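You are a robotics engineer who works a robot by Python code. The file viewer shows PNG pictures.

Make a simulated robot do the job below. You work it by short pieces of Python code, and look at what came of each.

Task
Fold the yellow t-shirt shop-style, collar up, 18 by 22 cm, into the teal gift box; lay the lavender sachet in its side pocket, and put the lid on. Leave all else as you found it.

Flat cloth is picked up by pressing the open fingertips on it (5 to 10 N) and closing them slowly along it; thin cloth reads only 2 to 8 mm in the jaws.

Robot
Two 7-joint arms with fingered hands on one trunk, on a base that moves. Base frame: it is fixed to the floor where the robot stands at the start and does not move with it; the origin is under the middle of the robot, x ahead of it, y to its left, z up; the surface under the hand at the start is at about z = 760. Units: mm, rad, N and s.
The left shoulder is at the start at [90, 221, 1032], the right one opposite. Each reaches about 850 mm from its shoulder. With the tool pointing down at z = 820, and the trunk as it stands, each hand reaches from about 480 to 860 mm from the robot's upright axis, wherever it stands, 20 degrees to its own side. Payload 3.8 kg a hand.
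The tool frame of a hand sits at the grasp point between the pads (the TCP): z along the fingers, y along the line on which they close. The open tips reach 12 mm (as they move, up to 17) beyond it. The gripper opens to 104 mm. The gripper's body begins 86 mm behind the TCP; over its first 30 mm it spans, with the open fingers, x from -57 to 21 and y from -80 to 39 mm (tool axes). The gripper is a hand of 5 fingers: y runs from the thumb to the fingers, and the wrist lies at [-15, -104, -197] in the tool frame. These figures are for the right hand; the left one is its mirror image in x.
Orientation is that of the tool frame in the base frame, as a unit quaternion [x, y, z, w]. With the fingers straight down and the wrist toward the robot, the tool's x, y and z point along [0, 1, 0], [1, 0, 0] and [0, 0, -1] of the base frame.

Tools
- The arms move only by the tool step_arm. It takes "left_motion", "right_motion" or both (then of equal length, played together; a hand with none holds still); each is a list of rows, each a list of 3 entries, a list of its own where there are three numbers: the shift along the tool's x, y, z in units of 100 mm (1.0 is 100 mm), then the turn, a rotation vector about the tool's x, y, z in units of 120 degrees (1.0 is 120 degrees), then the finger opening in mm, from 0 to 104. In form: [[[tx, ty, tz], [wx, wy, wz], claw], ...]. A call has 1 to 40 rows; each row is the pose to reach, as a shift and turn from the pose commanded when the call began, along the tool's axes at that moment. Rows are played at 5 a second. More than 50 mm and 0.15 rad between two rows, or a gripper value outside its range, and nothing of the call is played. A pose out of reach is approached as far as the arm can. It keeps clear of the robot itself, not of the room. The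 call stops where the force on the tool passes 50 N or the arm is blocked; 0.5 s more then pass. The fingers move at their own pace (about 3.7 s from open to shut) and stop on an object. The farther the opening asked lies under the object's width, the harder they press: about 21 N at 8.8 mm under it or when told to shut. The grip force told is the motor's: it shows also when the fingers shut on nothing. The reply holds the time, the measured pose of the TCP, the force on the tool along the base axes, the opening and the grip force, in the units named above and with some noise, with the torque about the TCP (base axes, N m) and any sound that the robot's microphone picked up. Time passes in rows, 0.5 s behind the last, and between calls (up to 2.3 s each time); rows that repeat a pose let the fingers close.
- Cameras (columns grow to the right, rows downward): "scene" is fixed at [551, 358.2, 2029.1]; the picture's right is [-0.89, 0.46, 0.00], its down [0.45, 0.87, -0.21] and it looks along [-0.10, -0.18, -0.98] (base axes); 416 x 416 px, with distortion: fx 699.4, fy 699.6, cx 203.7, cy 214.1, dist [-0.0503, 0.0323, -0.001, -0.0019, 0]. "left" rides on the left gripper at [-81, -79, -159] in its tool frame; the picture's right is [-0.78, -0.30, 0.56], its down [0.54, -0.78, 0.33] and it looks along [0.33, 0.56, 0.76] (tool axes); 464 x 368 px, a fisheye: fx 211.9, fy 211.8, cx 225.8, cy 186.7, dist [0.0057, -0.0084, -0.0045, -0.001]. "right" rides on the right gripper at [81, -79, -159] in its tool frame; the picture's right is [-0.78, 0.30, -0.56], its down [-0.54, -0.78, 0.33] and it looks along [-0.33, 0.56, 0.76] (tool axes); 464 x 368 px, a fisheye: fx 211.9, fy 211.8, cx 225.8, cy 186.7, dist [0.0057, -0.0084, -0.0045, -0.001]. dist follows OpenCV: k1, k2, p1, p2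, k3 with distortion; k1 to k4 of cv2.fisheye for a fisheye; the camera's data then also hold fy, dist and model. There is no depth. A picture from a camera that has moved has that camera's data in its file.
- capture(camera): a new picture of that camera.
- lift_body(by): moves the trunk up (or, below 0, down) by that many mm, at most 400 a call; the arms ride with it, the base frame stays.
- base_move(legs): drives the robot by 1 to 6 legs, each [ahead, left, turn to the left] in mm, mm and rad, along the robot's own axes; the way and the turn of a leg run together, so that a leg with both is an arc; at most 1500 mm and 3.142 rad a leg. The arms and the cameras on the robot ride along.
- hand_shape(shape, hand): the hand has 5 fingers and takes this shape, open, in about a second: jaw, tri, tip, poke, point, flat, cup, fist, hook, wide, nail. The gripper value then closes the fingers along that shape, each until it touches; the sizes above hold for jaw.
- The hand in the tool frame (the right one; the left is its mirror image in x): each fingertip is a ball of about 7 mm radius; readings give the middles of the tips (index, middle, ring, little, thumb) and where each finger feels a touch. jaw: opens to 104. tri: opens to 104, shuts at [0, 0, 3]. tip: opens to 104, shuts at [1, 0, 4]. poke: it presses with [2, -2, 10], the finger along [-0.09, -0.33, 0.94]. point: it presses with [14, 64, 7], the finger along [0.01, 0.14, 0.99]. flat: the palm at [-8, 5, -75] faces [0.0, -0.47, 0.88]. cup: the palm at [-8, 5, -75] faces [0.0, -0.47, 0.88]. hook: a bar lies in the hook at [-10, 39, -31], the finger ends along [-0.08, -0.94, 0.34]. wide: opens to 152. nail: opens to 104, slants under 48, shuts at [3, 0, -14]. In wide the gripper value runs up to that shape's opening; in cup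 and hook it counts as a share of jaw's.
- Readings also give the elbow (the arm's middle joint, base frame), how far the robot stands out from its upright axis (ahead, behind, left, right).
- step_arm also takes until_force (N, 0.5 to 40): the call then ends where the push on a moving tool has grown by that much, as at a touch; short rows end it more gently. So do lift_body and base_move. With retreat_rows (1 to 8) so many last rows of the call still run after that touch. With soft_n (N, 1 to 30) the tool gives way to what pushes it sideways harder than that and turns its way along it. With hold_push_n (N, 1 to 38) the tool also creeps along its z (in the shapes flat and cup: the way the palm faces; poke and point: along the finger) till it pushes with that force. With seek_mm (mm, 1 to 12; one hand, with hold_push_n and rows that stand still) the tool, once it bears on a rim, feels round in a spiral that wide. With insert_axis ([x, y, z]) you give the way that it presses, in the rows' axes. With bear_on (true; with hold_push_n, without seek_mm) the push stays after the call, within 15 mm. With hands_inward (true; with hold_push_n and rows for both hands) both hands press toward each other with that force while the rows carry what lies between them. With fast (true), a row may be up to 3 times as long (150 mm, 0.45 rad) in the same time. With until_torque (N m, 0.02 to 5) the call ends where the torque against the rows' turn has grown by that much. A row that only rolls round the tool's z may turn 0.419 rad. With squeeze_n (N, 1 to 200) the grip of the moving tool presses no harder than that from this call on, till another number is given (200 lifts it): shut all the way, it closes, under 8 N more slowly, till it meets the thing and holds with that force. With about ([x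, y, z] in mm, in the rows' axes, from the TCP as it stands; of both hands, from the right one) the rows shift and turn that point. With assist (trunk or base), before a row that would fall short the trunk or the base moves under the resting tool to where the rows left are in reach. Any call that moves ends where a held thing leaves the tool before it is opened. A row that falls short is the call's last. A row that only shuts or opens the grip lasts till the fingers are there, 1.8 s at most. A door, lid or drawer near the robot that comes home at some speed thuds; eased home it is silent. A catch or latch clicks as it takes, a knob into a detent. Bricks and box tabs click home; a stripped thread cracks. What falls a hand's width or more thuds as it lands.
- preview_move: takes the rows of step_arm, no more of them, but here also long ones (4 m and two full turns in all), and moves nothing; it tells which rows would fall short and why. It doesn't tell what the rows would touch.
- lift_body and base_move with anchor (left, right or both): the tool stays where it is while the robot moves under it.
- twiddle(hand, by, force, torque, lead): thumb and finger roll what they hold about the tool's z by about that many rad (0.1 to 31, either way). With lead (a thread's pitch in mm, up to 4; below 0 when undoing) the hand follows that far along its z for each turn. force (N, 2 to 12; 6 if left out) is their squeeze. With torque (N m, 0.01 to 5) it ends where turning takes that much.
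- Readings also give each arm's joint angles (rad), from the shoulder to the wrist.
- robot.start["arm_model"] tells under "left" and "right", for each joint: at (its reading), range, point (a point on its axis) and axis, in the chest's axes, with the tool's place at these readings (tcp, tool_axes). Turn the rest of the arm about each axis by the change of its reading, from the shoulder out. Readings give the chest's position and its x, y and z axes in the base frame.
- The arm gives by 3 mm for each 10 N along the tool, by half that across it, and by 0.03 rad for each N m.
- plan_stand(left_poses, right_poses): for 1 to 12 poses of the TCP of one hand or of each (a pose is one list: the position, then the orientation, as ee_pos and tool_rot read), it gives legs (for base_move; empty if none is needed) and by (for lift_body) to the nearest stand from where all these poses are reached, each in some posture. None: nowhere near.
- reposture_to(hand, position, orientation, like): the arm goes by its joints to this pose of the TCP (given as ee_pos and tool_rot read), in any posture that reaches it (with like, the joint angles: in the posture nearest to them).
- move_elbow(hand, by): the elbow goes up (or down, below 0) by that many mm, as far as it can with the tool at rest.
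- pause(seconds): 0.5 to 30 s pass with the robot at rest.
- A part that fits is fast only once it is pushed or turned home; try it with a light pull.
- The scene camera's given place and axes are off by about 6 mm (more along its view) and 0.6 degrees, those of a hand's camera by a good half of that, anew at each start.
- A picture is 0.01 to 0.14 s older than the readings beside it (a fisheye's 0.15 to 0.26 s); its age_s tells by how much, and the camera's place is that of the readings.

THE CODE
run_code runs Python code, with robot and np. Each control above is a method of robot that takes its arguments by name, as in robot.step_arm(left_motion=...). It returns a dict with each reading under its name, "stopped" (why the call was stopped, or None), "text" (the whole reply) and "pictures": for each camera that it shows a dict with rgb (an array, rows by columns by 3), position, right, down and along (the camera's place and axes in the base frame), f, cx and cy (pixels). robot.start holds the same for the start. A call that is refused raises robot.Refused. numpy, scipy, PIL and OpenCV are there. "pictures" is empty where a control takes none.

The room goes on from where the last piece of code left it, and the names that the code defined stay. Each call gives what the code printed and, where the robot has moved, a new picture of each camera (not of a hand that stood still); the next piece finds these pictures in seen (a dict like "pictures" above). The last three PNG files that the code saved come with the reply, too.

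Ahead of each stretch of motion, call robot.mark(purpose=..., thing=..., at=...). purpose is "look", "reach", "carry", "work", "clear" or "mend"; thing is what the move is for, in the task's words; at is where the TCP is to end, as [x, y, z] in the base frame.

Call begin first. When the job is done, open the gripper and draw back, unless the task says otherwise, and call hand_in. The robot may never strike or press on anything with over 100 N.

Request:
begin()

```text
The code runs in /workdir/runs/start0.
t: 0.0
left_ee_pos: [390.7, 359.0, 1011.8]
left_tool_rot: [0.708, 0.706, -0.004, -0.001]
left_force: [0.0, 0.0, 0.0]
left_torque: [0.0, 0.0, 0.0]
left_gripper_width: 103.6
left_finger_force: 0.0
left_shape: jaw
left_fingertips: [[-6.2, 57.4, 3.4], [10.6, 58.5, 3.5], [28.2, 59.1, 0.5], [43.4, 56.8, -19.2], [0.1, -58.6, 2.0]]
left_joint angles: [0.417, 1.222, 0.726, 2.307, 1.47, -1.909, 0.515]
left_elbow: [122.8, 501.9, 955.1]
right_ee_pos: [473.7, -31.6, 960.4]
right_tool_rot: [0.707, 0.708, 0.004, 0.002]
right_force: [0.0, 0.0, 0.0]
right_torque: [0.0, 0.0, 0.0]
right_gripper_width: 103.6
right_finger_force: 0.0
right_shape: jaw
right_fingertips: [[6.1, 58.2, 3.0], [-10.7, 59.1, 4.3], [-28.0, 58.8, 0.1], [-42.8, 57.8, -19.2], [0.2, -59.3, 2.4]]
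right_joint angles: [1.772, 0.539, -1.094, 2.145, -2.091, 1.915, -1.782]
right_elbow: [354.0, -348.9, 1024.0]
trunk travel left (down, up): [-125.0, 331.0]
robot x, y, heading: [-2.3, -2.8, 0.001]
stands out: [550.0, 320.0, 580.0, 410.0]
chest position: [52.1, 0.2, 1043.5]
chest axes: [[0.9594, 0.0, -0.2822], [0.0, 1.0, -0.0001], [0.2822, 0.0001, 0.9594]]
at 0 s; pictures: scene, right, left
```

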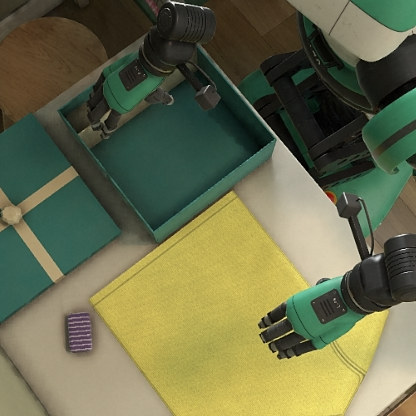

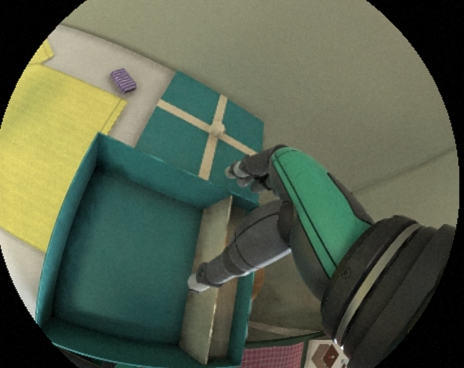

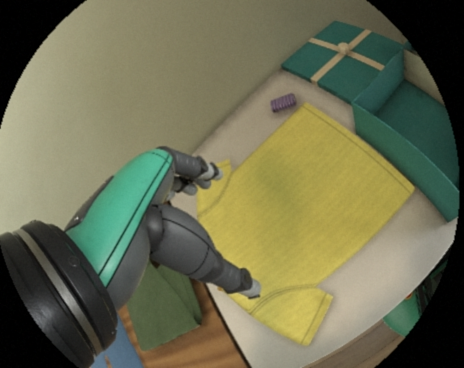

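```python
import numpy as np, cv2, json
from PIL import Image
from scipy.spatial.transform import Rotation as R
print(robot.start.keys())
P0=robot.start['pictures']
for k,v in P0.items():
    print(k,{a:(b if a!='rgb' else b.shape) for a,b in v.items()})
print(robot.start['arm_model'])
def save(rgb,name,s=2):
    im=cv2.resize(np.asarray(rgb),None,fx=s,fy=s,interpolation=cv2.INTER_CUBIC)
    Image.fromarray(im).save(name)
for k in P0: save(P0[k]['rgb'],k+'0.png',2.5)
```

```text
dict_keys(['stopped', 'text', 't', 'left_ee_pos', 'left_tool_rot', 'left_force', 'left_torque', 'left_gripper_width', 'left_finger_force', 'left_shape', 'left_fingertips', 'left_joint angles', 'left_elbow', 'right_ee_pos', 'right_tool_rot', 'right_force', 'right_torque', 'right_gripper_width', 'right_finger_force', 'right_shape', 'right_fingertips', 'right_joint angles', 'right_elbow', 'trunk travel left (down, up)', 'robot x, y, heading', 'stands out', 'chest position', 'chest axes', 'pictures', 'arm_model'])
scene {'position': array([ 551. ,  358.2, 2029.1]), 'right': array([-0.887 ,  0.4617,  0.    ]), 'down': array([ 0.4517,  0.8677, -0.2076]), 'along': array([-0.0958, -0.1841, -0.9782]), 'f': 699.4, 'cx': 203.7, 'cy': 214.1, 'fy': 699.6, 'dist': array([-0.0503,  0.0323, -0.001 , -0.0019,  0.    ]), 'model': 'radial', 'age_s': 0.097, 'rgb': (416, 416, 3)}
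right {'position': array([ 393.5,   50.3, 1117.5]), 'right': array([ 0.2913, -0.7776,  0.5571]), 'down': array([-0.7718, -0.5351, -0.3434]), 'along': array([ 0.5651, -0.3299, -0.7562]), 'f': 211.9, 'cx': 225.8, 'cy': 186.7, 'fy': 211.8, 'dist': array([ 0.0057, -0.0084, -0.0045, -0.001 ]), 'model': 'fisheye', 'age_s': 0.207, 'rgb': (368, 464, 3)}
left {'position': array([ 313.8,  278.9, 1172.5]), 'right': array([-0.3016, -0.7764, -0.5534]), 'down': array([-0.7761,  0.537 , -0.3305]), 'along': array([ 0.5537,  0.3299, -0.7645]), 'f': 211.9, 'cx': 225.8, 'cy': 186.7, 'fy': 211.8, 'dist': array([ 0.0057, -0.0084, -0.0045, -0.001 ]), 'model': 'fisheye', 'age_s': 0.204, 'rgb': (368, 464, 3)}
{'left': {'at': [0.41678, 1.22243, 0.72571, 2.3082, 1.46992, -1.90869, 0.51505], 'range': [[-1.15192, 2.96706], [-0.40143, 2.56563], [-2.56563, 2.56563], [0.03491, 2.51327], [-2.86234, 2.86234], [-2.00713, 2.00713], [-3.00197, 3.00197]], 'point': [[39.6, 152.0, 0.2], [39.6, 221.0, 0.2], [51.8, 303.4, -27.1], [92.8, 502.2, -65.1], [128.1, 478.5, 35.3], [178.6, 375.0, 226.3], [222.6, 374.7, 193.2]], 'axis': [[0.0, -1.0, -0.0001], [0.9143, 0.0, 0.4051], [-0.1383, -0.9399, 0.3121], [0.8915, -0.2554, -0.3741], [-0.2263, 0.4643, -0.8563], [-0.3005, -0.8695, -0.392], [-0.7991, 0.0051, 0.6012]], 'slides': [False, False, False, False, False, False, False], 'tcp': [333.4, 358.9, 65.6], 'tool_axes': [[0.005, 1.0, -0.0019], [0.961, -0.0042, 0.2764], [0.2764, -0.0032, -0.961]]}, 'right': {'at': [1.77221, 0.54, -1.09432, 2.14588, -2.0916, 1.91428, -1.7825], 'range': [[-1.15192, 2.96706], [-0.40143, 2.56563], [-2.56563, 2.56563], [0.03491, 2.51327], [-2.86234, 2.86234], [-2.00713, 2.00713], [-3.00197, 3.00197]], 'point': [[39.6, -152.2, 0.2], [39.6, -221.2, 0.2], [113.3, -266.2, 15.2], [295.6, -348.8, 66.3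], [305.5, -252.8, 117.1], [270.2, -47.8, 197.5], [314.6, -47.6, 165.2]], 'axis': [[0.0, -1.0, -0.0001], [0.2003, 0.0001, -0.9797], [0.8403, -0.5141, 0.1717], [-0.409, -0.3935, 0.8233], [-0.1585, 0.9192, 0.3606], [-0.5759, 0.2105, -0.7899], [0.8085, 0.0038, -0.5885]], 'slides': [False, False, False, False, False, False, False], 'tcp': [427.5, -32.0, 39.4], 'tool_axes': [[-0.0028, 1.0, 0.0026], [0.9566, 0.0019, 0.2915], [0.2915, 0.0033, -0.9566]]}}
at 0 s; pictures: scene0.png, right0.png, left0.png
```

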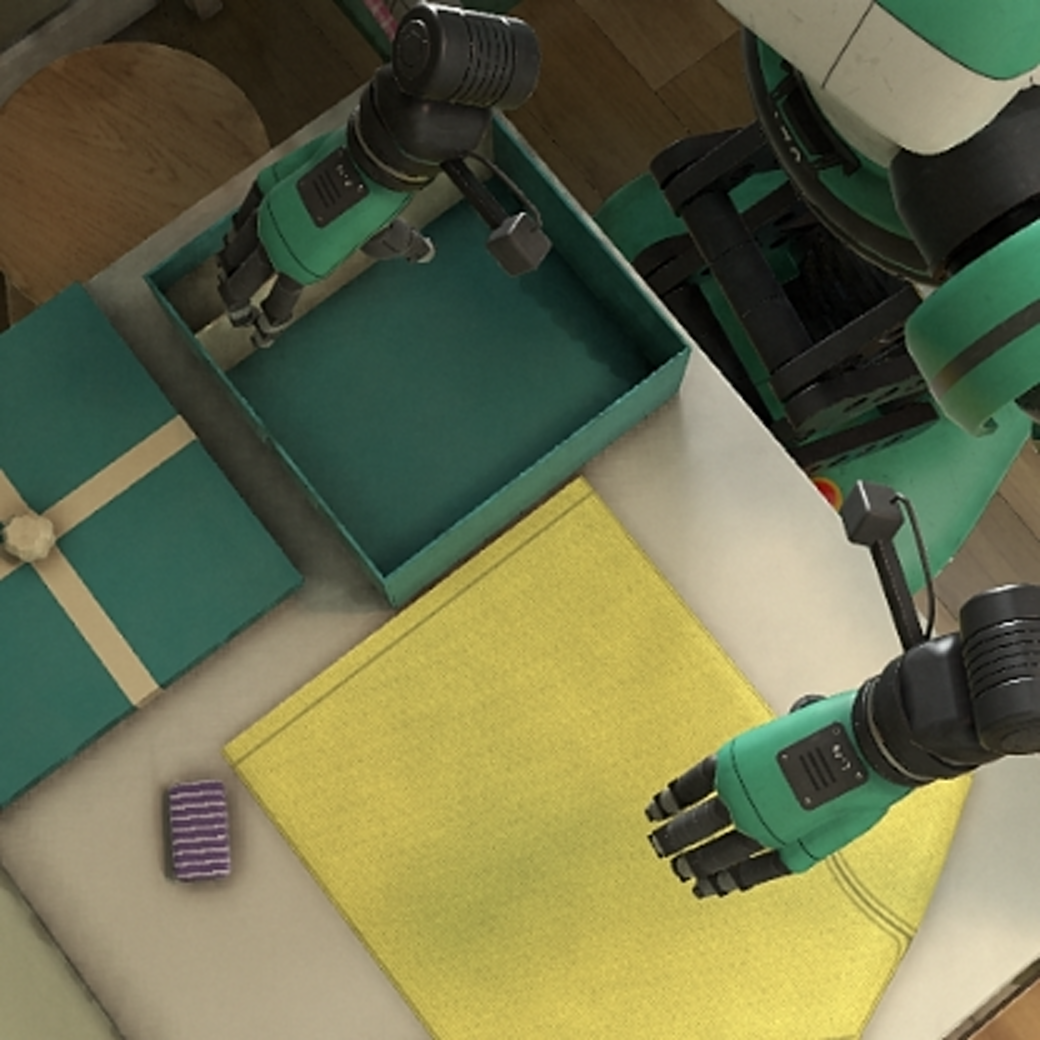

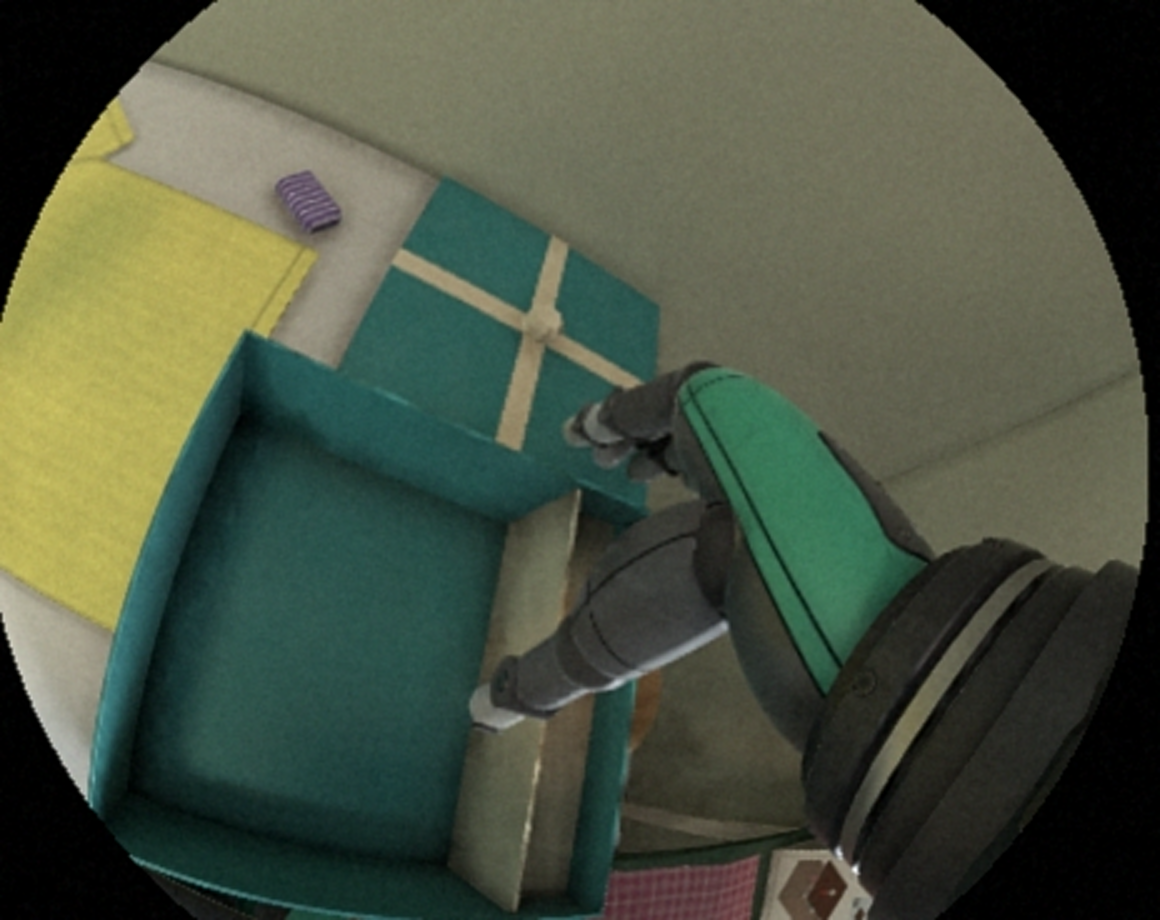

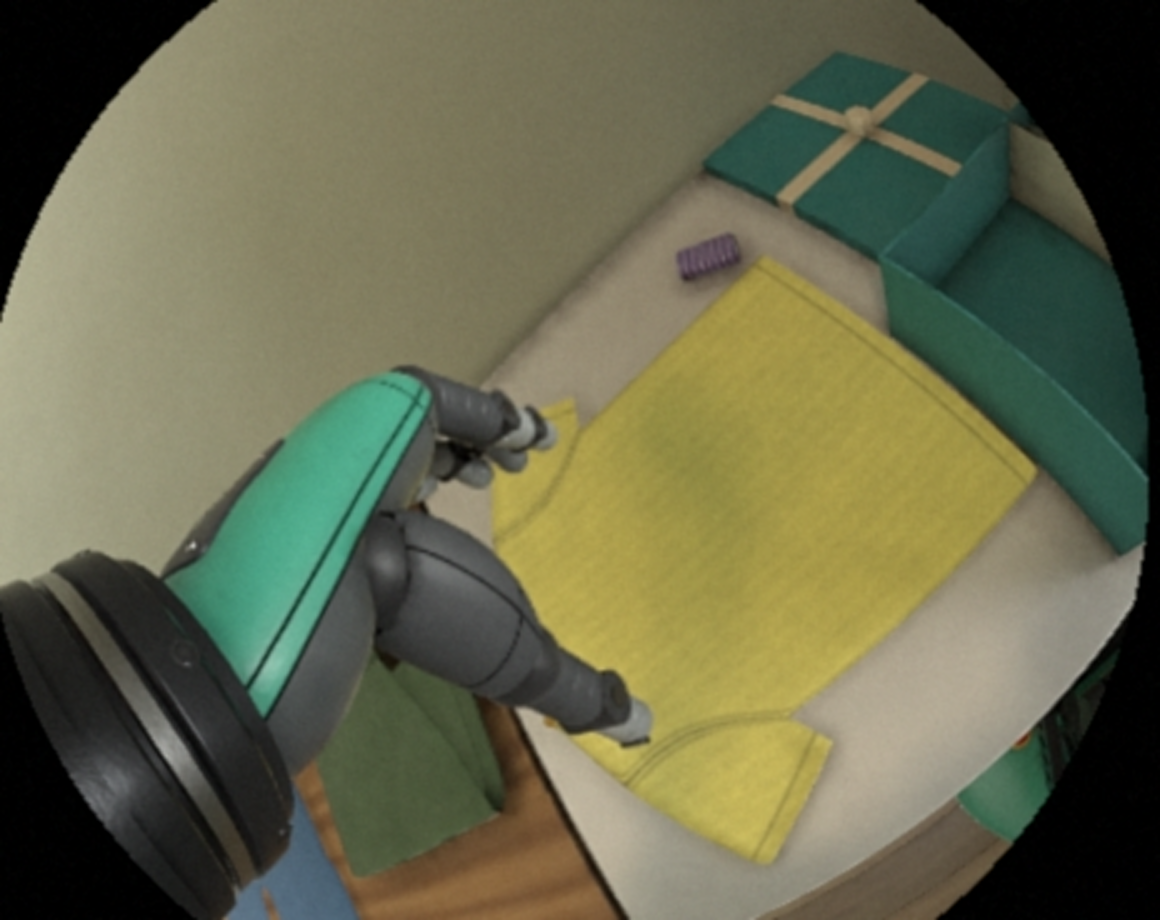

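```python
def camR(c): return np.array([c['right'],c['down'],c['along']],float)
def project(c,P):
    P=np.asarray(P,float); sh=P.shape[:-1]
    X=(P.reshape(-1,3)-np.asarray(c['position']))@camR(c).T
    d=c['dist']
    if c['model']=='fisheye':
        r=np.hypot(X[:,0],X[:,1])+1e-9; th=np.arctan2(r,X[:,2])
        td=th*(1+d[0]*th**2+d[1]*th**4+d[2]*th**6+d[3]*th**8)
        u=c['f']*td*X[:,0]/r+c['cx']; v=c['fy']*td*X[:,1]/r+c['cy']
        bad=th>1.45; u[bad]=-1e4; v[bad]=-1e4
    else:
        x=X[:,0]/X[:,2]; y=X[:,1]/X[:,2]; r2=x*x+y*y
        k=1+d[0]*r2+d[1]*r2**2+d[4]*r2**3
        xd=x*k+2*d[2]*x*y+d[3]*(r2+2*x*x); yd=y*k+d[2]*(r2+2*y*y)+2*d[3]*x*y
        u=c['f']*xd+c['cx']; v=c['fy']*yd+c['cy']
    return np.stack([u,v],-1).reshape(sh+(2,))
def ray(c,u,v):
    K=np.array([[c['f'],0,c['cx']],[0,c['fy'],c['cy']],[0,0,1]])
    p=np.array([[[u,v]]],float)
    if c['model']=='fisheye':
        xd=(u-c['cx'])/c['f']; yd=(v-c['cy'])/c['fy']; td=np.hypot(xd,yd)+1e-12; th=td; d=c['dist']
        for i in range(30): th=td/(1+d[0]*th**2+d[1]*th**4+d[2]*th**6+d[3]*th**8)
        r=np.array([np.sin(th)*xd/td,np.sin(th)*yd/td,np.cos(th)])
    else:
        q=cv2.undistortPoints(p,K,np.array(c['dist'],float))[0,0]; r=np.array([q[0],q[1],1])
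    r=camR(c).T@r
    return r/np.linalg.norm(r)
def hit(c,u,v,z=760):
    r=ray(c,u,v); p=np.asarray(c['position'],float)
    return p+r*(z-p[2])/r[2]
def tri(obs):
    A=np.zeros((3,3)); b=np.zeros(3)
    for c,u,v in obs:
        r=ray(c,u,v); M=np.eye(3)-np.outer(r,r); A+=M; b+=M@np.asarray(c['position'],float)
    X=np.linalg.solve(A,b)
    return X.round(1),[ (project(c,X)-[u,v]).round(1).tolist() for c,u,v in obs]
def top(c,name=None,z=760,xr=(150,950),yr=(-300,700),s=1.2,grid=50,marks=()):
    # x up, y left
    H=int((xr[1]-xr[0])*s); W=int((yr[1]-yr[0])*s)
    xs=xr[1]-(np.arange(H)+.5)/s; ys=yr[1]-(np.arange(W)+.5)/s
    G=np.stack(list(np.meshgrid(xs,ys,indexing='ij'))+[np.full((H,W),float(z))],-1)
    uv=project(c,G).astype(np.float32)
    im=cv2.remap(np.asarray(c['rgb']),uv[...,0],uv[...,1],cv2.INTER_CUBIC)
    if grid:
        ov=im.copy()
        for x in range(int(np.ceil(xr[0]/grid)*grid),int(xr[1])+1,grid):
            r=int((xr[1]-x)*s); cv2.line(ov,(0,r),(W,r),(255,255,255),1)
        for y in range(int(np.ceil(yr[0]/grid)*grid),int(yr[1])+1,grid):
            q=int((yr[1]-y)*s); cv2.line(ov,(q,0),(q,H),(255,255,255),1)
        im=cv2.addWeighted(ov,.22,im,.78,0)
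        for x in range(int(np.ceil(xr[0]/grid)*grid),int(xr[1])+1,grid):
            cv2.putText(im,str(x),(2,int((xr[1]-x)*s)+4),0,.4,(255,0,0),1)
        for y in range(int(np.ceil(yr[0]/grid)*grid),int(yr[1])+1,grid):
            cv2.putText(im,str(y),(int((yr[1]-y)*s)-12,12),0,.4,(255,0,0),1)
    for m in marks:
        cv2.drawMarker(im,(int((yr[1]-m[1])*s),int((xr[1]-m[0])*s)),(255,0,255),cv2.MARKER_CROSS,10,1)
    if name: Image.fromarray(im).save(name)
    return im
for k in P0: top(P0[k],'top_'+k+'.png')
```

```text
at 0 s; pictures: top_scene.png, top_right.png, top_left.png
```

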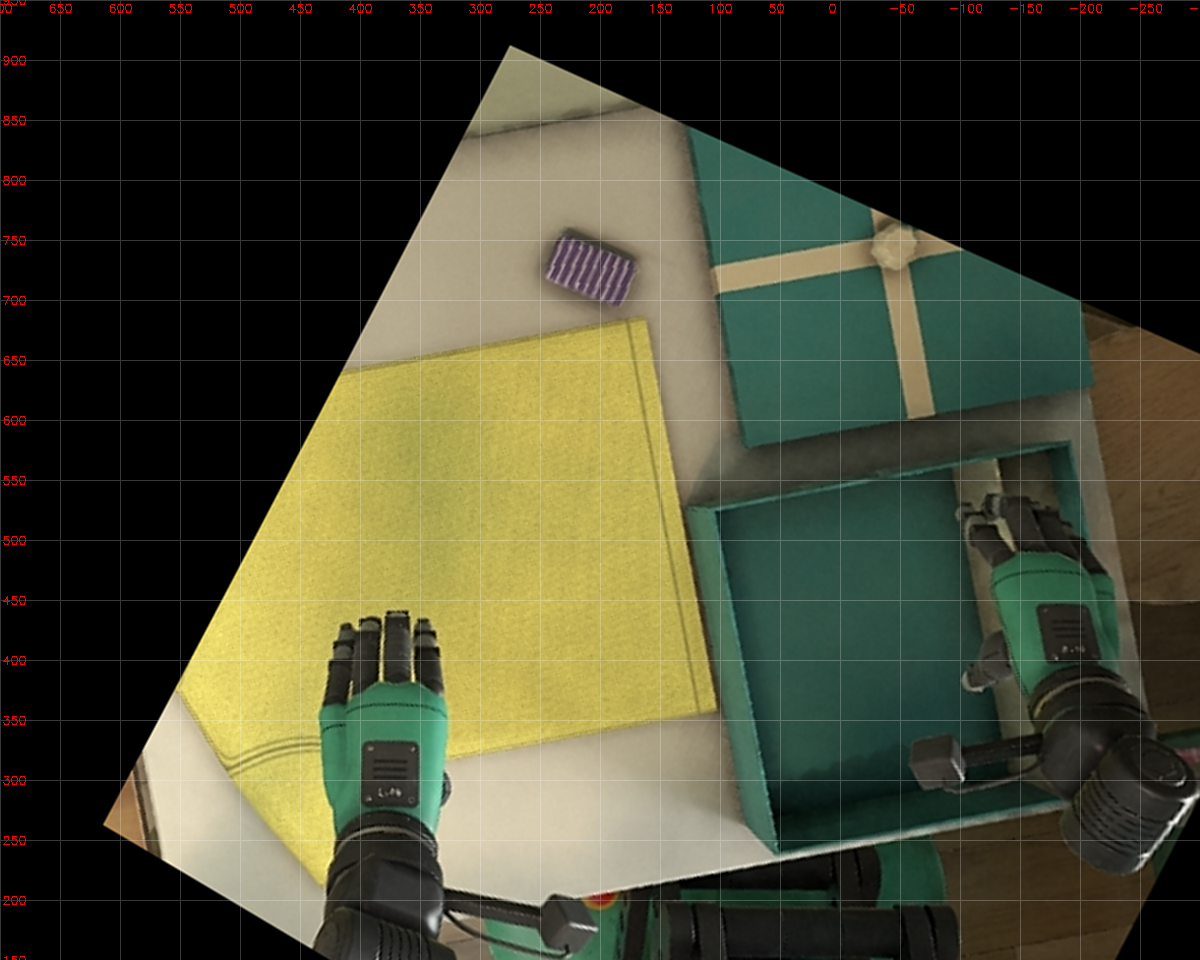

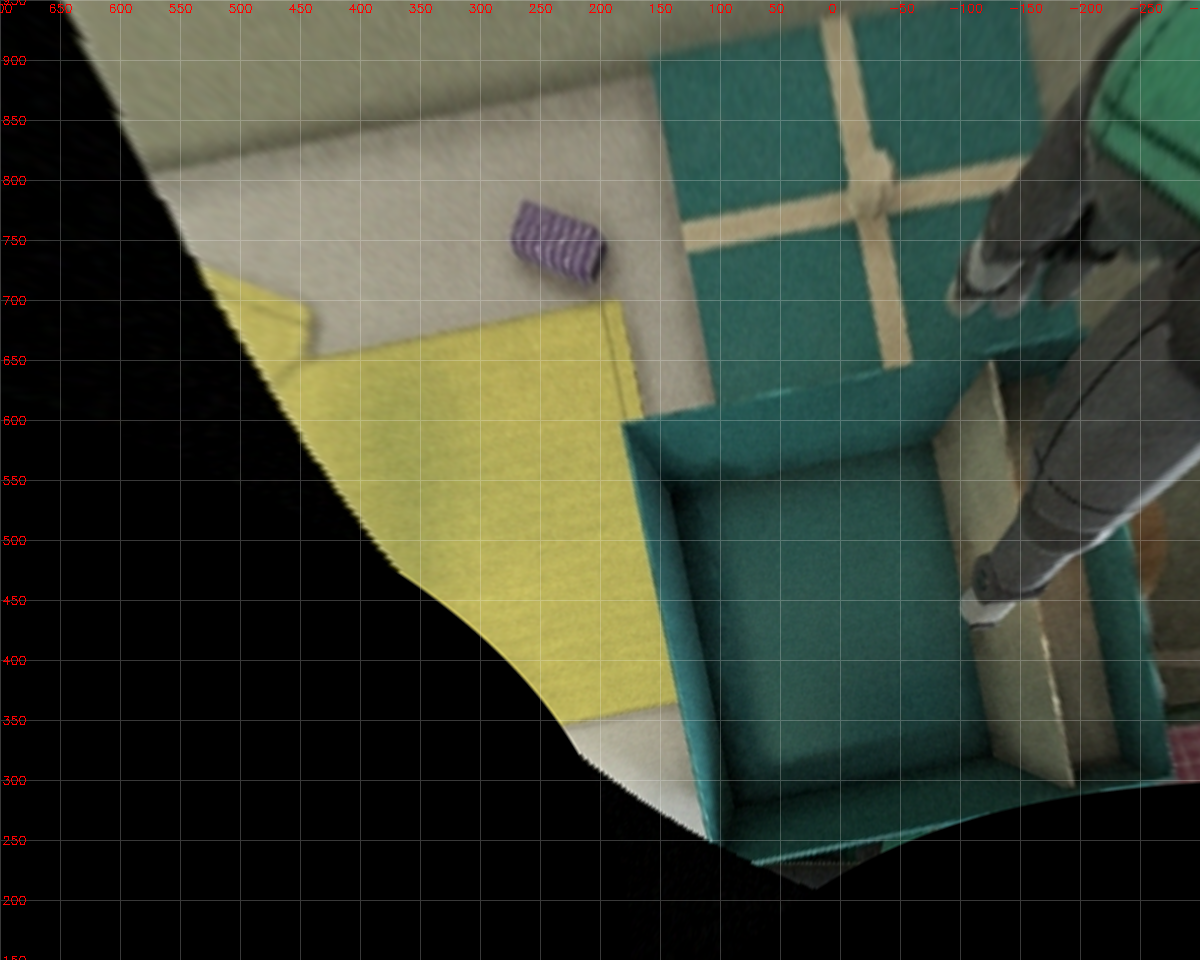

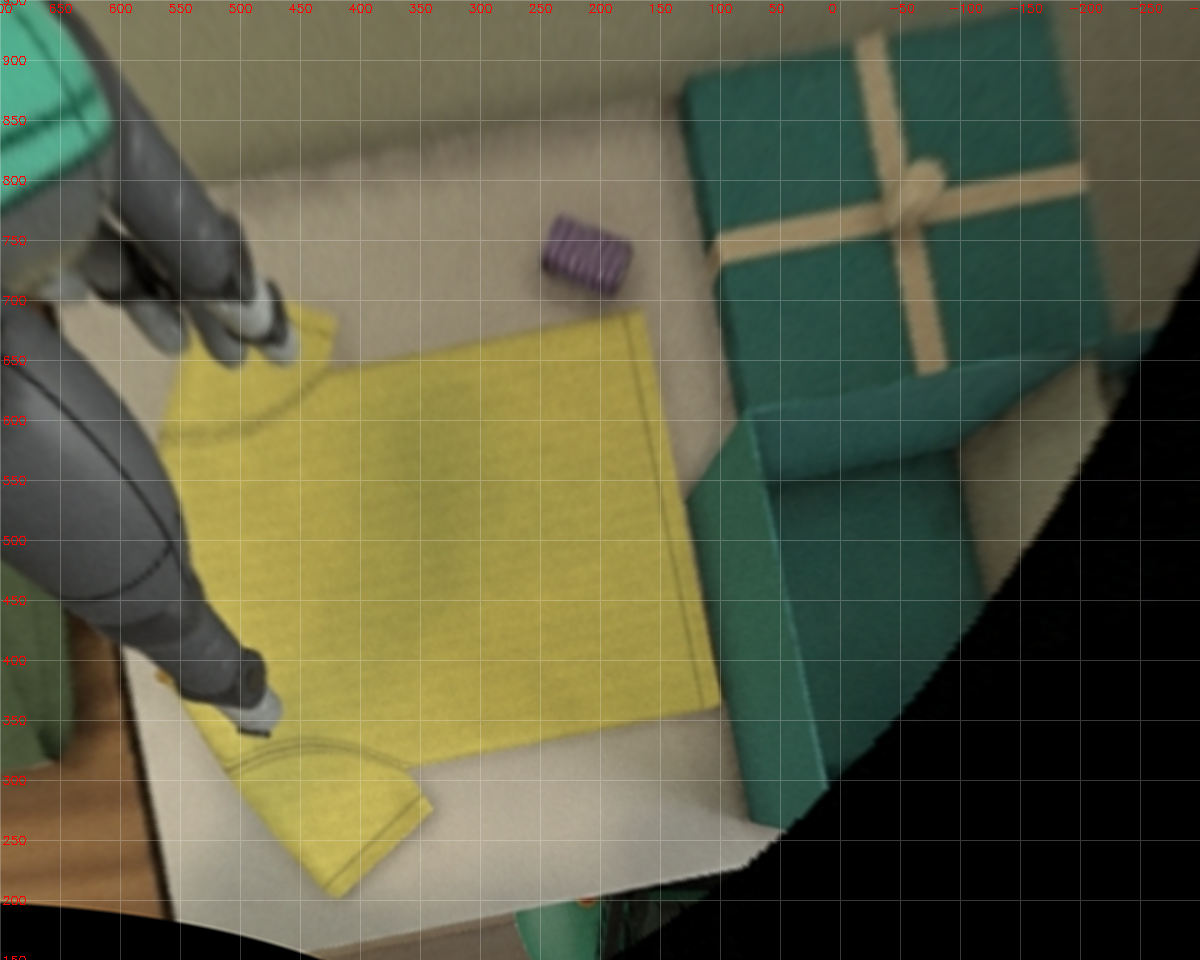

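```python
def q(u,v,s=2.5): return ((u+.5)/s-.5,(v+.5)/s-.5)
S,Rr,L=P0['scene'],P0['right'],P0['left']
F={'hemfar':[(S,223,748),(Rr,319,253),(L,765,256)],
'hemnear':[(S,584,476),(L,1037,472)],
'boxFL':[(S,385,578),(Rr,247,331),(L,880,257)],
'boxNL':[(S,690,350),(Rr,90,805)],
'lidFL':[(Rr,443,177),(L,704,162)],
'lidFR':[(Rr,660,305),(L,838,52)],
'ribL':[(S,147,697),(Rr,398,258),(L,786,198)],
'ribN':[(S,187,426),(Rr,509,446),(L,957,170)],
'ribF':[(Rr,560,240),(L,779,100)],
'knob':[(S,29,538),(Rr,543,318),(L,858,119)],
'sachet':[(S,199,830),(Rr,308,199),(L,709,255)],
'sleeveF':[(Rr,134,137),(L,574,399)],
'shoulderN':[(S,912,934),(L,626,784)],
}
for k,o in F.items(): print(k,tri([(c,*q(u,v)) for c,u,v in o]))
def crop(c,u0,v0,w,h,s,name):
    im=np.asarray(c['rgb'])[v0:v0+h,u0:u0+w]
    im=cv2.resize(im,None,fx=s,fy=s,interpolation=cv2.INTER_CUBIC)
    if name: Image.fromarray(im).save(name)
    return im
crop(L,150,130,220,238,4.5,'c1.png')
crop(S,0,80,210,290,4,'c2.png')
```

```text
hemfar (array([678.2, 170.2, 781. ]), [[2.6, 1.4], [0.9, 2.7], [-1.7, -2.0]])
hemnear (array([359.4, 108.1, 777.9]), [[-0.1, 0.2], [0.2, 0.0]])
boxFL (array([525.2, 133.3, 880.3]), [[1.5, 2.2], [0.3, 2.8], [-0.3, -2.4]])
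boxNL (array([278.8,  86.3, 868.3]), [[-5.2, 6.4], [0.6, 11.5]])
lidFL (array([821.3, 142.5, 809.2]), [[-1.0, 1.3], [-0.8, -1.1]])
lidFR (array([ 864.4, -115.2,  816.9]), [[-1.4, 1.3], [-0.8, -1.4]])
ribL (array([709.4, 113.7, 797.8]), [[1.8, 0.7], [1.0, 2.1], [-1.7, -1.0]])
ribN (array([603.7, -40.3, 812.5]), [[1.0, 5.4], [1.2, 3.6], [0.5, -2.2]])
ribF (array([838. ,  13.2, 816.7]), [[-1.6, 1.8], [-1.1, -1.7]])
knob (array([734.8, -19.5, 814.6]), [[2.4, 3.3], [1.9, 3.1], [-1.4, -1.5]])
sachet (array([716.9, 214.5, 787.6]), [[2.7, 0.9], [1.1, 2.4], [-1.9, -1.6]])
sleeveF (array([666.3, 411.7, 784.5]), [[-1.3, 2.2], [-1.4, -1.7]])
shoulderN (array([307.2, 508.2, 763.2]), [[-0.2, 0.1], [-0.0, 0.1]])
at 0 s; pictures: c1.png, c2.png
```

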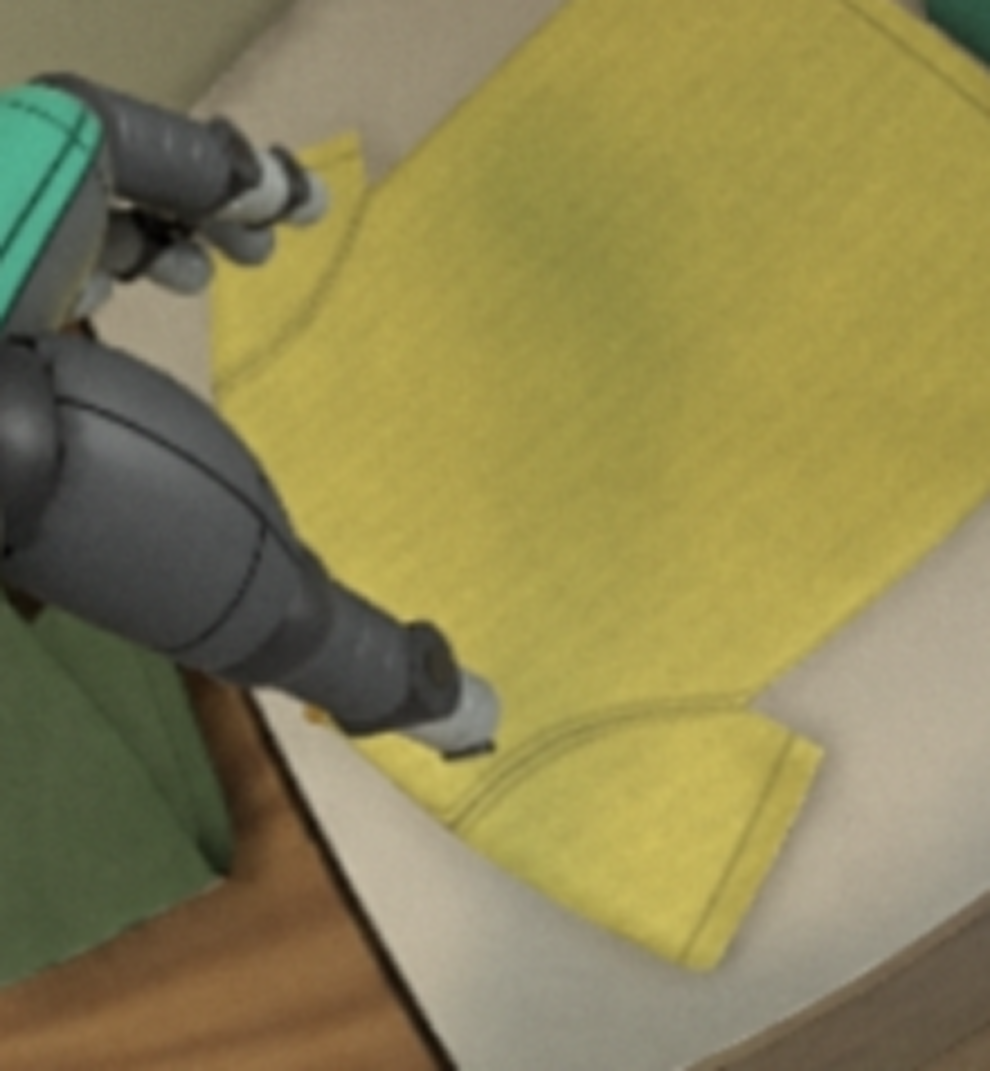

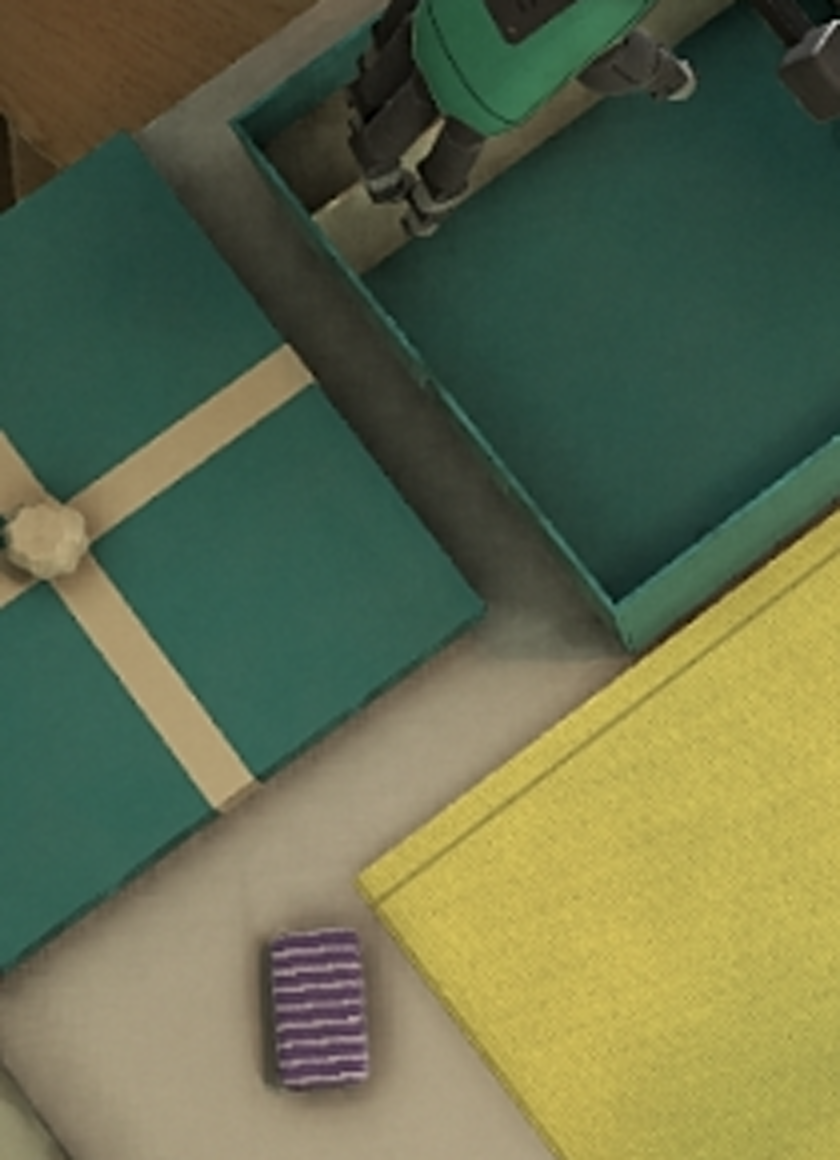

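```python
st=robot.start
def toolpt(r,h,p):
    return np.array(r[h+'_ee_pos'])+R.from_quat(r[h+'_tool_rot']).apply(p)
ims=[]
for cname,(u0,v0,w,h) in {'scene':(240,260,120,120),'left':(170,140,110,170),'right':(170,140,110,170)}.items():
    c=P0[cname]; s=7
    im=crop(c,u0,v0,w,h,s,None).copy()
    for hnd in ('left','right'):
        for p in st[hnd+'_fingertips']:
            uv=project(c,toolpt(st,hnd,p)); x=(uv[0]-u0+.5)*s; y=(uv[1]-v0+.5)*s
            if 0<x<w*s and 0<y<h*s: cv2.drawMarker(im,(int(x),int(y)),(255,0,0),cv2.MARKER_CROSS,14,1)
    ims.append(im)
Image.fromarray(np.hstack(ims[1:])).save('a.png')
c=S; s=7; u0,v0=70,50; im=crop(c,u0,v0,120,120,s,None).copy()
for p in st['right_fingertips']:
    uv=project(c,toolpt(st,'right',p)); cv2.drawMarker(im,(int((uv[0]-u0+.5)*s),int((uv[1]-v0+.5)*s)),(255,0,0),cv2.MARKER_CROSS,14,1)
Image.fromarray(np.hstack([ims[0],im])).save('b.png')
```

```text
at 0 s; pictures: a.png, b.png
```

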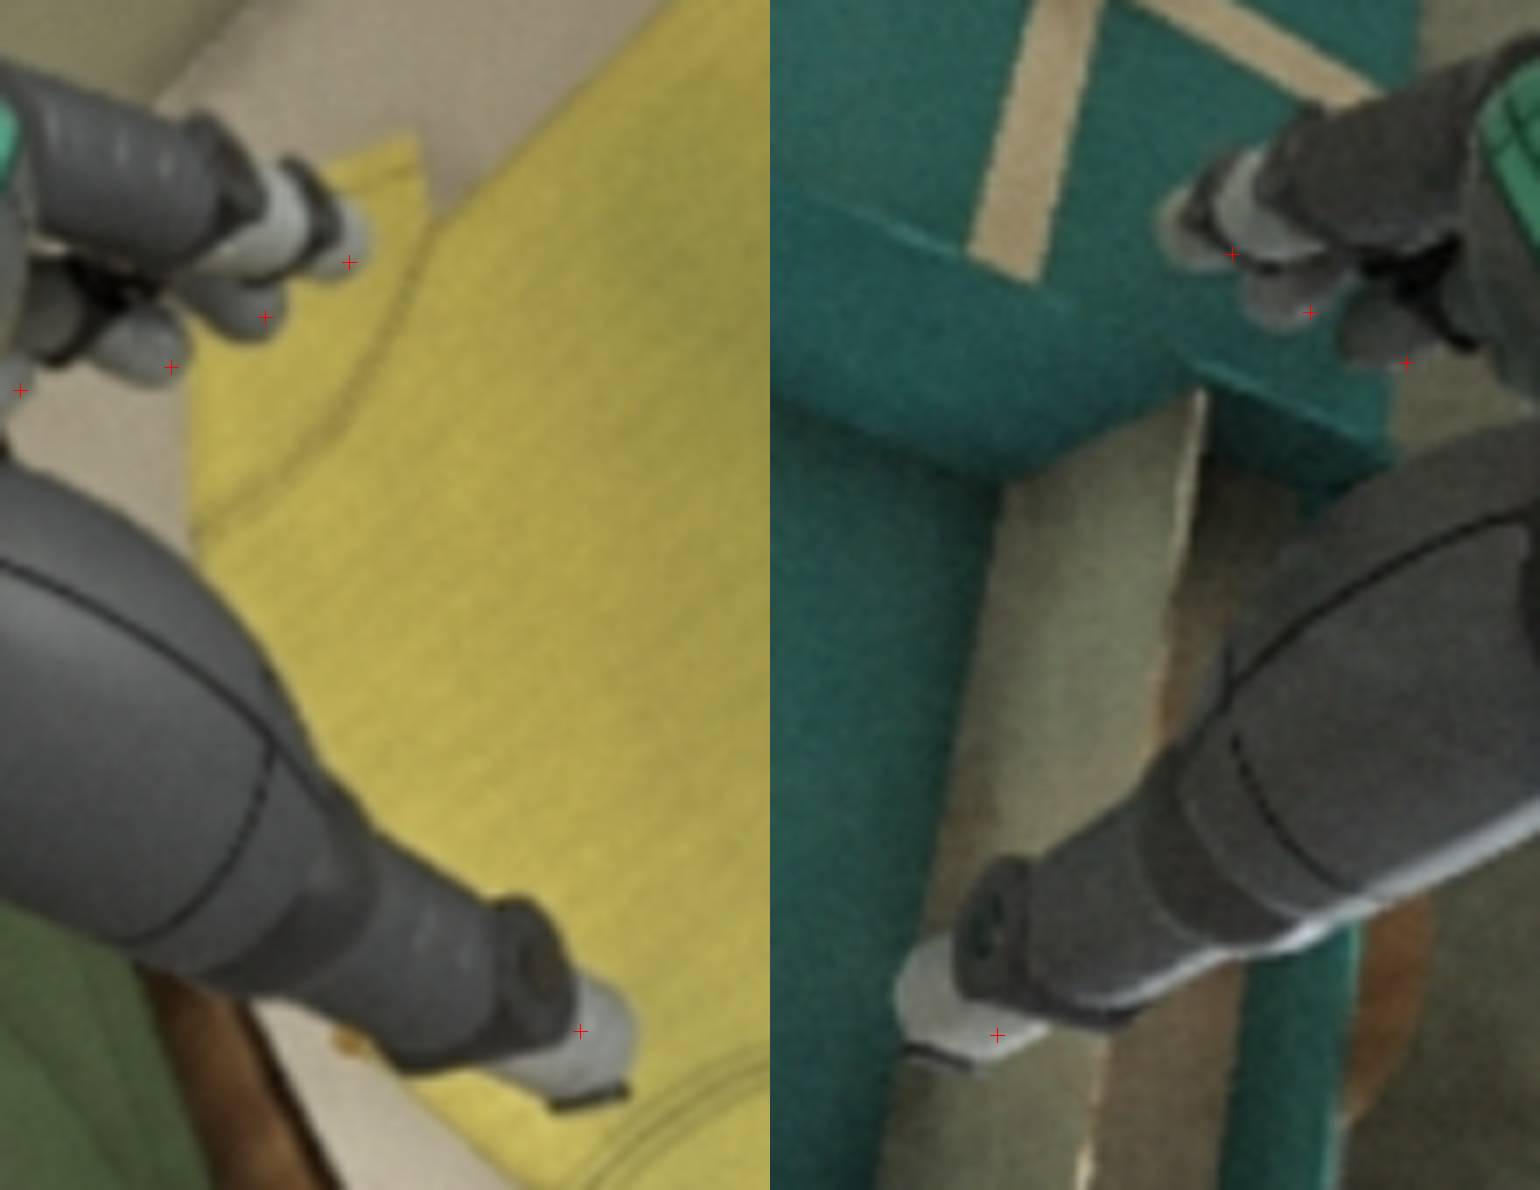

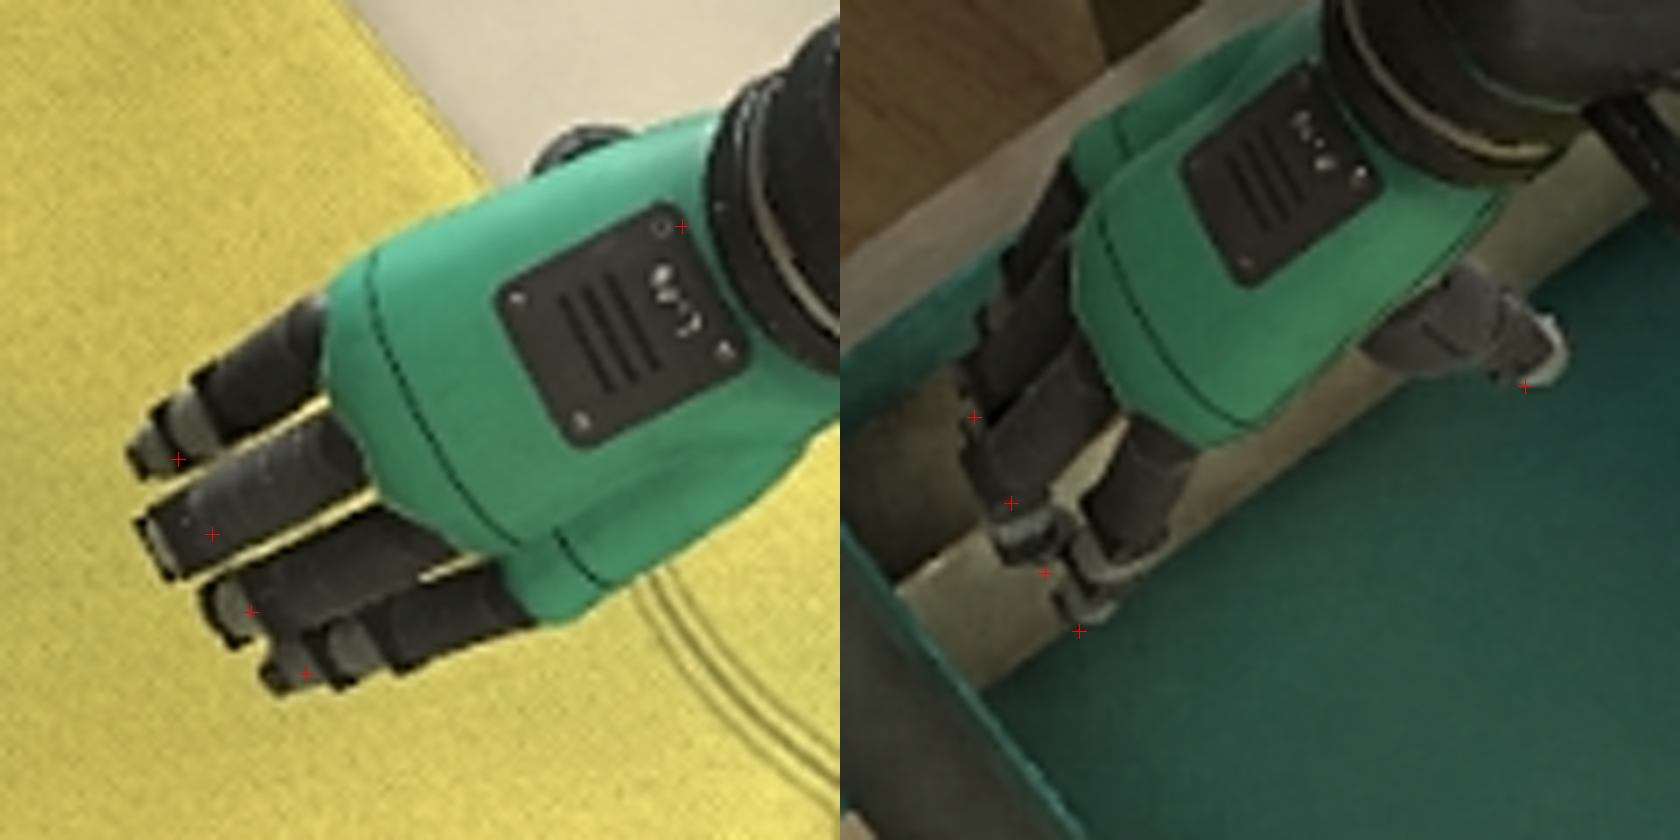

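```python
from scipy.optimize import least_squares
CAL={'scene':np.zeros(6),'left':np.zeros(6),'right':np.zeros(6)}
def fixc(c,p):
    # correction in the camera's own axes: p[:3] mm, p[3:] rad
    M=camR(c); d=dict(c)
    d['position']=np.asarray(c['position'],float)+M.T@p[:3]
    M2=R.from_rotvec(p[3:]).as_matrix().T@M
    d['right'],d['down'],d['along']=M2
    return d
def cal(c,name): return fixc(c,CAL[name])
PIC={'s0':('scene',S),'r0':('right',Rr),'l0':('left',L)}
OBS={}
nm={id(S):'s0',id(Rr):'r0',id(L):'l0'}
for k,o in F.items():
    if k in('boxNL',): continue
    OBS[k]=[(nm[id(c)],*q(u,v)) for c,u,v in o]
OBS['ribL']=[('r0',*q(398,258)),('l0',*q(786,198)),('s0',*(np.array(q(236,793,4))+[0,80]))]
OBS['boxFLb']=[('s0',*q(395,607)),('l0',*q(890,336))]
ONTABLE={'hemfar':2,'hemnear':2,'sleeveF':2,'shoulderN':2}
def z7(u,v,u0,v0): return (np.array(q(u,v,7))+[u0,v0])
KN=[]
for i,uv in zip((0,1,2,4),[(333,242),(250,303),(152,348),(582,1035)]): KN.append(('l0',toolpt(st,'left',st['left_fingertips'][i]),z7(*uv,170,140),1.0))
for i,uv in zip((0,1,2,4),[(428,230),(510,290),(607,330),(180,1000)]): KN.append(('r0',toolpt(st,'right',st['right_fingertips'][i]),z7(*uv,170,140),1.0))
for i,uv in zip((0,4),[(245,590),(695,352)]): KN.append(('s0',toolpt(st,'right',st['right_fingertips'][i]),z7(*uv,70,50),2.5))
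KN.append(('s0',toolpt(st,'left',st['left_fingertips'][0]),z7(155,445,240,260),2.5))
ZT=[760,4]
def BA(verbose=True):
    global CAL,PTS,PCOR,zt
    names=list(OBS); pics=[p for p in PIC if PIC[p][0]!='scene']
    X0=[]
    for n in names:
        o=OBS[n]
        X0.append(tri([(cal(PIC[p][1],PIC[p][0]),u,v) for p,u,v in o])[0] if len(o)>1 else hit(PIC[o[0][0]][1],*o[0][1:]))
    x0=np.r_[CAL['scene'],CAL['left'],CAL['right'],ZT[0],np.zeros(6*len(pics)),np.ravel(X0)]
    def un(x):
        C={'scene':x[:6],'left':x[6:12],'right':x[12:18]}; pc=x[19:19+6*len(pics)].reshape(-1,6); X=x[19+6*len(pics):].reshape(-1,3)
        cams={p:fixc(PIC[p][1],C[PIC[p][0]]+(pc[pics.index(p)] if p in pics else 0)) for p in PIC}
        return C,pc,X,cams
    def f(x):
        C,pc,X,cams=un(x); r=[]
        r+=list(C['scene']/[4,4,7,.007,.007,.007])
        for h in('left','right'): r+=list(C[h]/[2.5,2.5,4,.005,.005,.005])
        r+=list((pc/[2,2,2,.004,.004,.004]).ravel()); r.append((x[18]-ZT[0])/ZT[1])
        for n,Xi in zip(names,X):
            for p,u,v in OBS[n]: r+=list((project(cams[p],Xi)-[u,v])/.7)
            if n in ONTABLE: r.append((Xi[2]-x[18]-ONTABLE[n])/1.)
        for p,Xk,uv,sg in KN:
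            r+=list((project(fixc(PIC[p][1],C[PIC[p][0]]),Xk)-uv)/sg)
        return np.array(r)
    sol=least_squares(f,x0,loss='soft_l1',x_scale='jac')
    C,pc,X,cams=un(sol.x); CAL={k:v.copy() for k,v in C.items()}; PTS=dict(zip(names,X)); PCOR=cams; zt=sol.x[18]
    if verbose:
        print('cost',sol.cost,'zt',zt)
        for k in CAL: print(k,CAL[k][:3].round(1),np.degrees(CAL[k][3:]).round(2))
        for p,v in zip(pics,pc): print(p,v[:3].round(1),np.degrees(v[3:]).round(2))
        for n in names: print(n,PTS[n].round(1),[(project(cams[p],PTS[n])-[u,v]).round(1).tolist() for p,u,v in OBS[n]])
np.set_printoptions(suppress=True,linewidth=150)
BA()
```

```text
cost 20.75212939406737 zt 761.5759265188694
scene [0.6 1.7 4.5] [-0.21 -0.14 -0.43]
left [1.2 2.7 4.9] [0.09 0.06 0.03]
right [4.8 2.3 0.5] [-0.54  0.02 -0.19]
r0 [-1.1  2.2  1.2] [-0.4  -0.08 -0.06]
l0 [-2.4  0.1 -1.5] [ 0.13 -0.17 -0.04]
hemfar [686.6 169.8 763.6] [[0.2, 0.1], [0.2, 0.2], [-0.3, -0.1]]
hemnear [362.6 108.3 763.7] [[-0.2, -0.4], [-0.5, 0.3]]
boxFL [530.2 132.2 865.4] [[0.1, 0.7], [0.1, -0.0], [0.8, -0.2]]
lidFL [847.3 138.2 784.3] [[0.2, -0.3], [0.2, 0.3]]
lidFR [ 905.9 -142.7  784.5] [[-0.1, 0.2], [-0.1, -0.2]]
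ribL [717.3 112.1 781.5] [[-0.4, -0.4], [-0.1, 0.9], [-0.5, -0.9]]
ribN [608.1 -46.8 799.5] [[-0.2, 0.7], [-0.3, 0.2], [2.1, -1.0]]
ribF [870.5  -0.9 789.2] [[-0.3, 0.3], [-0.3, -0.5]]
knob [743.3 -24.2 799.9] [[-0.0, -0.1], [0.0, -0.0], [-0.1, 0.2]]
sachet [725.8 215.5 771. ] [[0.2, -0.1], [0.4, 0.1], [-0.4, 0.2]]
sleeveF [679.4 420.3 763.6] [[-0.1, 0.4], [-0.3, -0.3]]
shoulderN [309.5 510.2 763.5] [[-0.0, -0.1], [-0.1, 0.0]]
boxFLb [531.1 133.5 761.2] [[0.0, 0.2], [0.2, -0.1]]
at 0 s; pictures: none, as the robot has not moved
```

```python
TH=np.radians(10.6); RT=R.from_euler('z',TH)
def T2B(p): return RT.apply(np.asarray(p,float))
def B2T(p): return RT.inv().apply(np.asarray(p,float))
def camT(c):
    d=dict(c)
    for k in('position','right','down','along'): d[k]=B2T(c[k])
    return d
def CT(c,name): return camT(cal(c,name))
def topT(c,cn,name=None,**k):
    k.setdefault('z',763); k.setdefault('xr',(200,900)); k.setdefault('yr',(-300,560)); k.setdefault('s',1.5)
    return top(CT(c,cn),name,**k)
topT(S,'scene','t1.png'); topT(L,'left','t2.png'); topT(Rr,'right','t3.png',z=865)
def ori(yaw=0,pitch=0,roll=0):
    # fingers down, wrist to the robot (table frame); yaw about z, pitch>0: fingers point forward, roll>0: fingers point left
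    R0=R.from_matrix(np.array([[0,1,0],[1,0,0],[0,0,-1]]).T)
    return R.from_euler('z',yaw,degrees=True)*R.from_euler('y',-pitch,degrees=True)*R.from_euler('x',roll,degrees=True)*R0
def poseB(p,o): return list(T2B(p))+list((RT*o).as_quat())
for nme,lp,rp in [('near',[[285,360,772],[450,360,900],[620,360,775]],[[385,90,772],[450,90,830],[520,90,775]]),
                  ('far',[[795,360,772],[630,360,900],[460,360,775]],[[695,90,772],[630,90,830],[560,90,775]])]:
    r=robot.plan_stand(left_poses=[poseB(p,ori()) for p in lp],right_poses=[poseB(p,ori()) for p in rp]); print(nme,r)
```

```text
near {'stopped': None, 'text': 'legs: [[0.0, -75.0, 0.0]]\nby: -100.0', 'legs': [[0.0, -75.0, 0.0]], 'by': -100.0, 'pictures': {}}
far {'stopped': None, 'text': 'legs: [[75.0, 0.0, 0.0]]\nby: 0.0', 'legs': [[75.0, 0.0, 0.0]], 'by': 0.0, 'pictures': {}}
at 0 s; pictures: scene, t1.png, t2.png, t3.png
```

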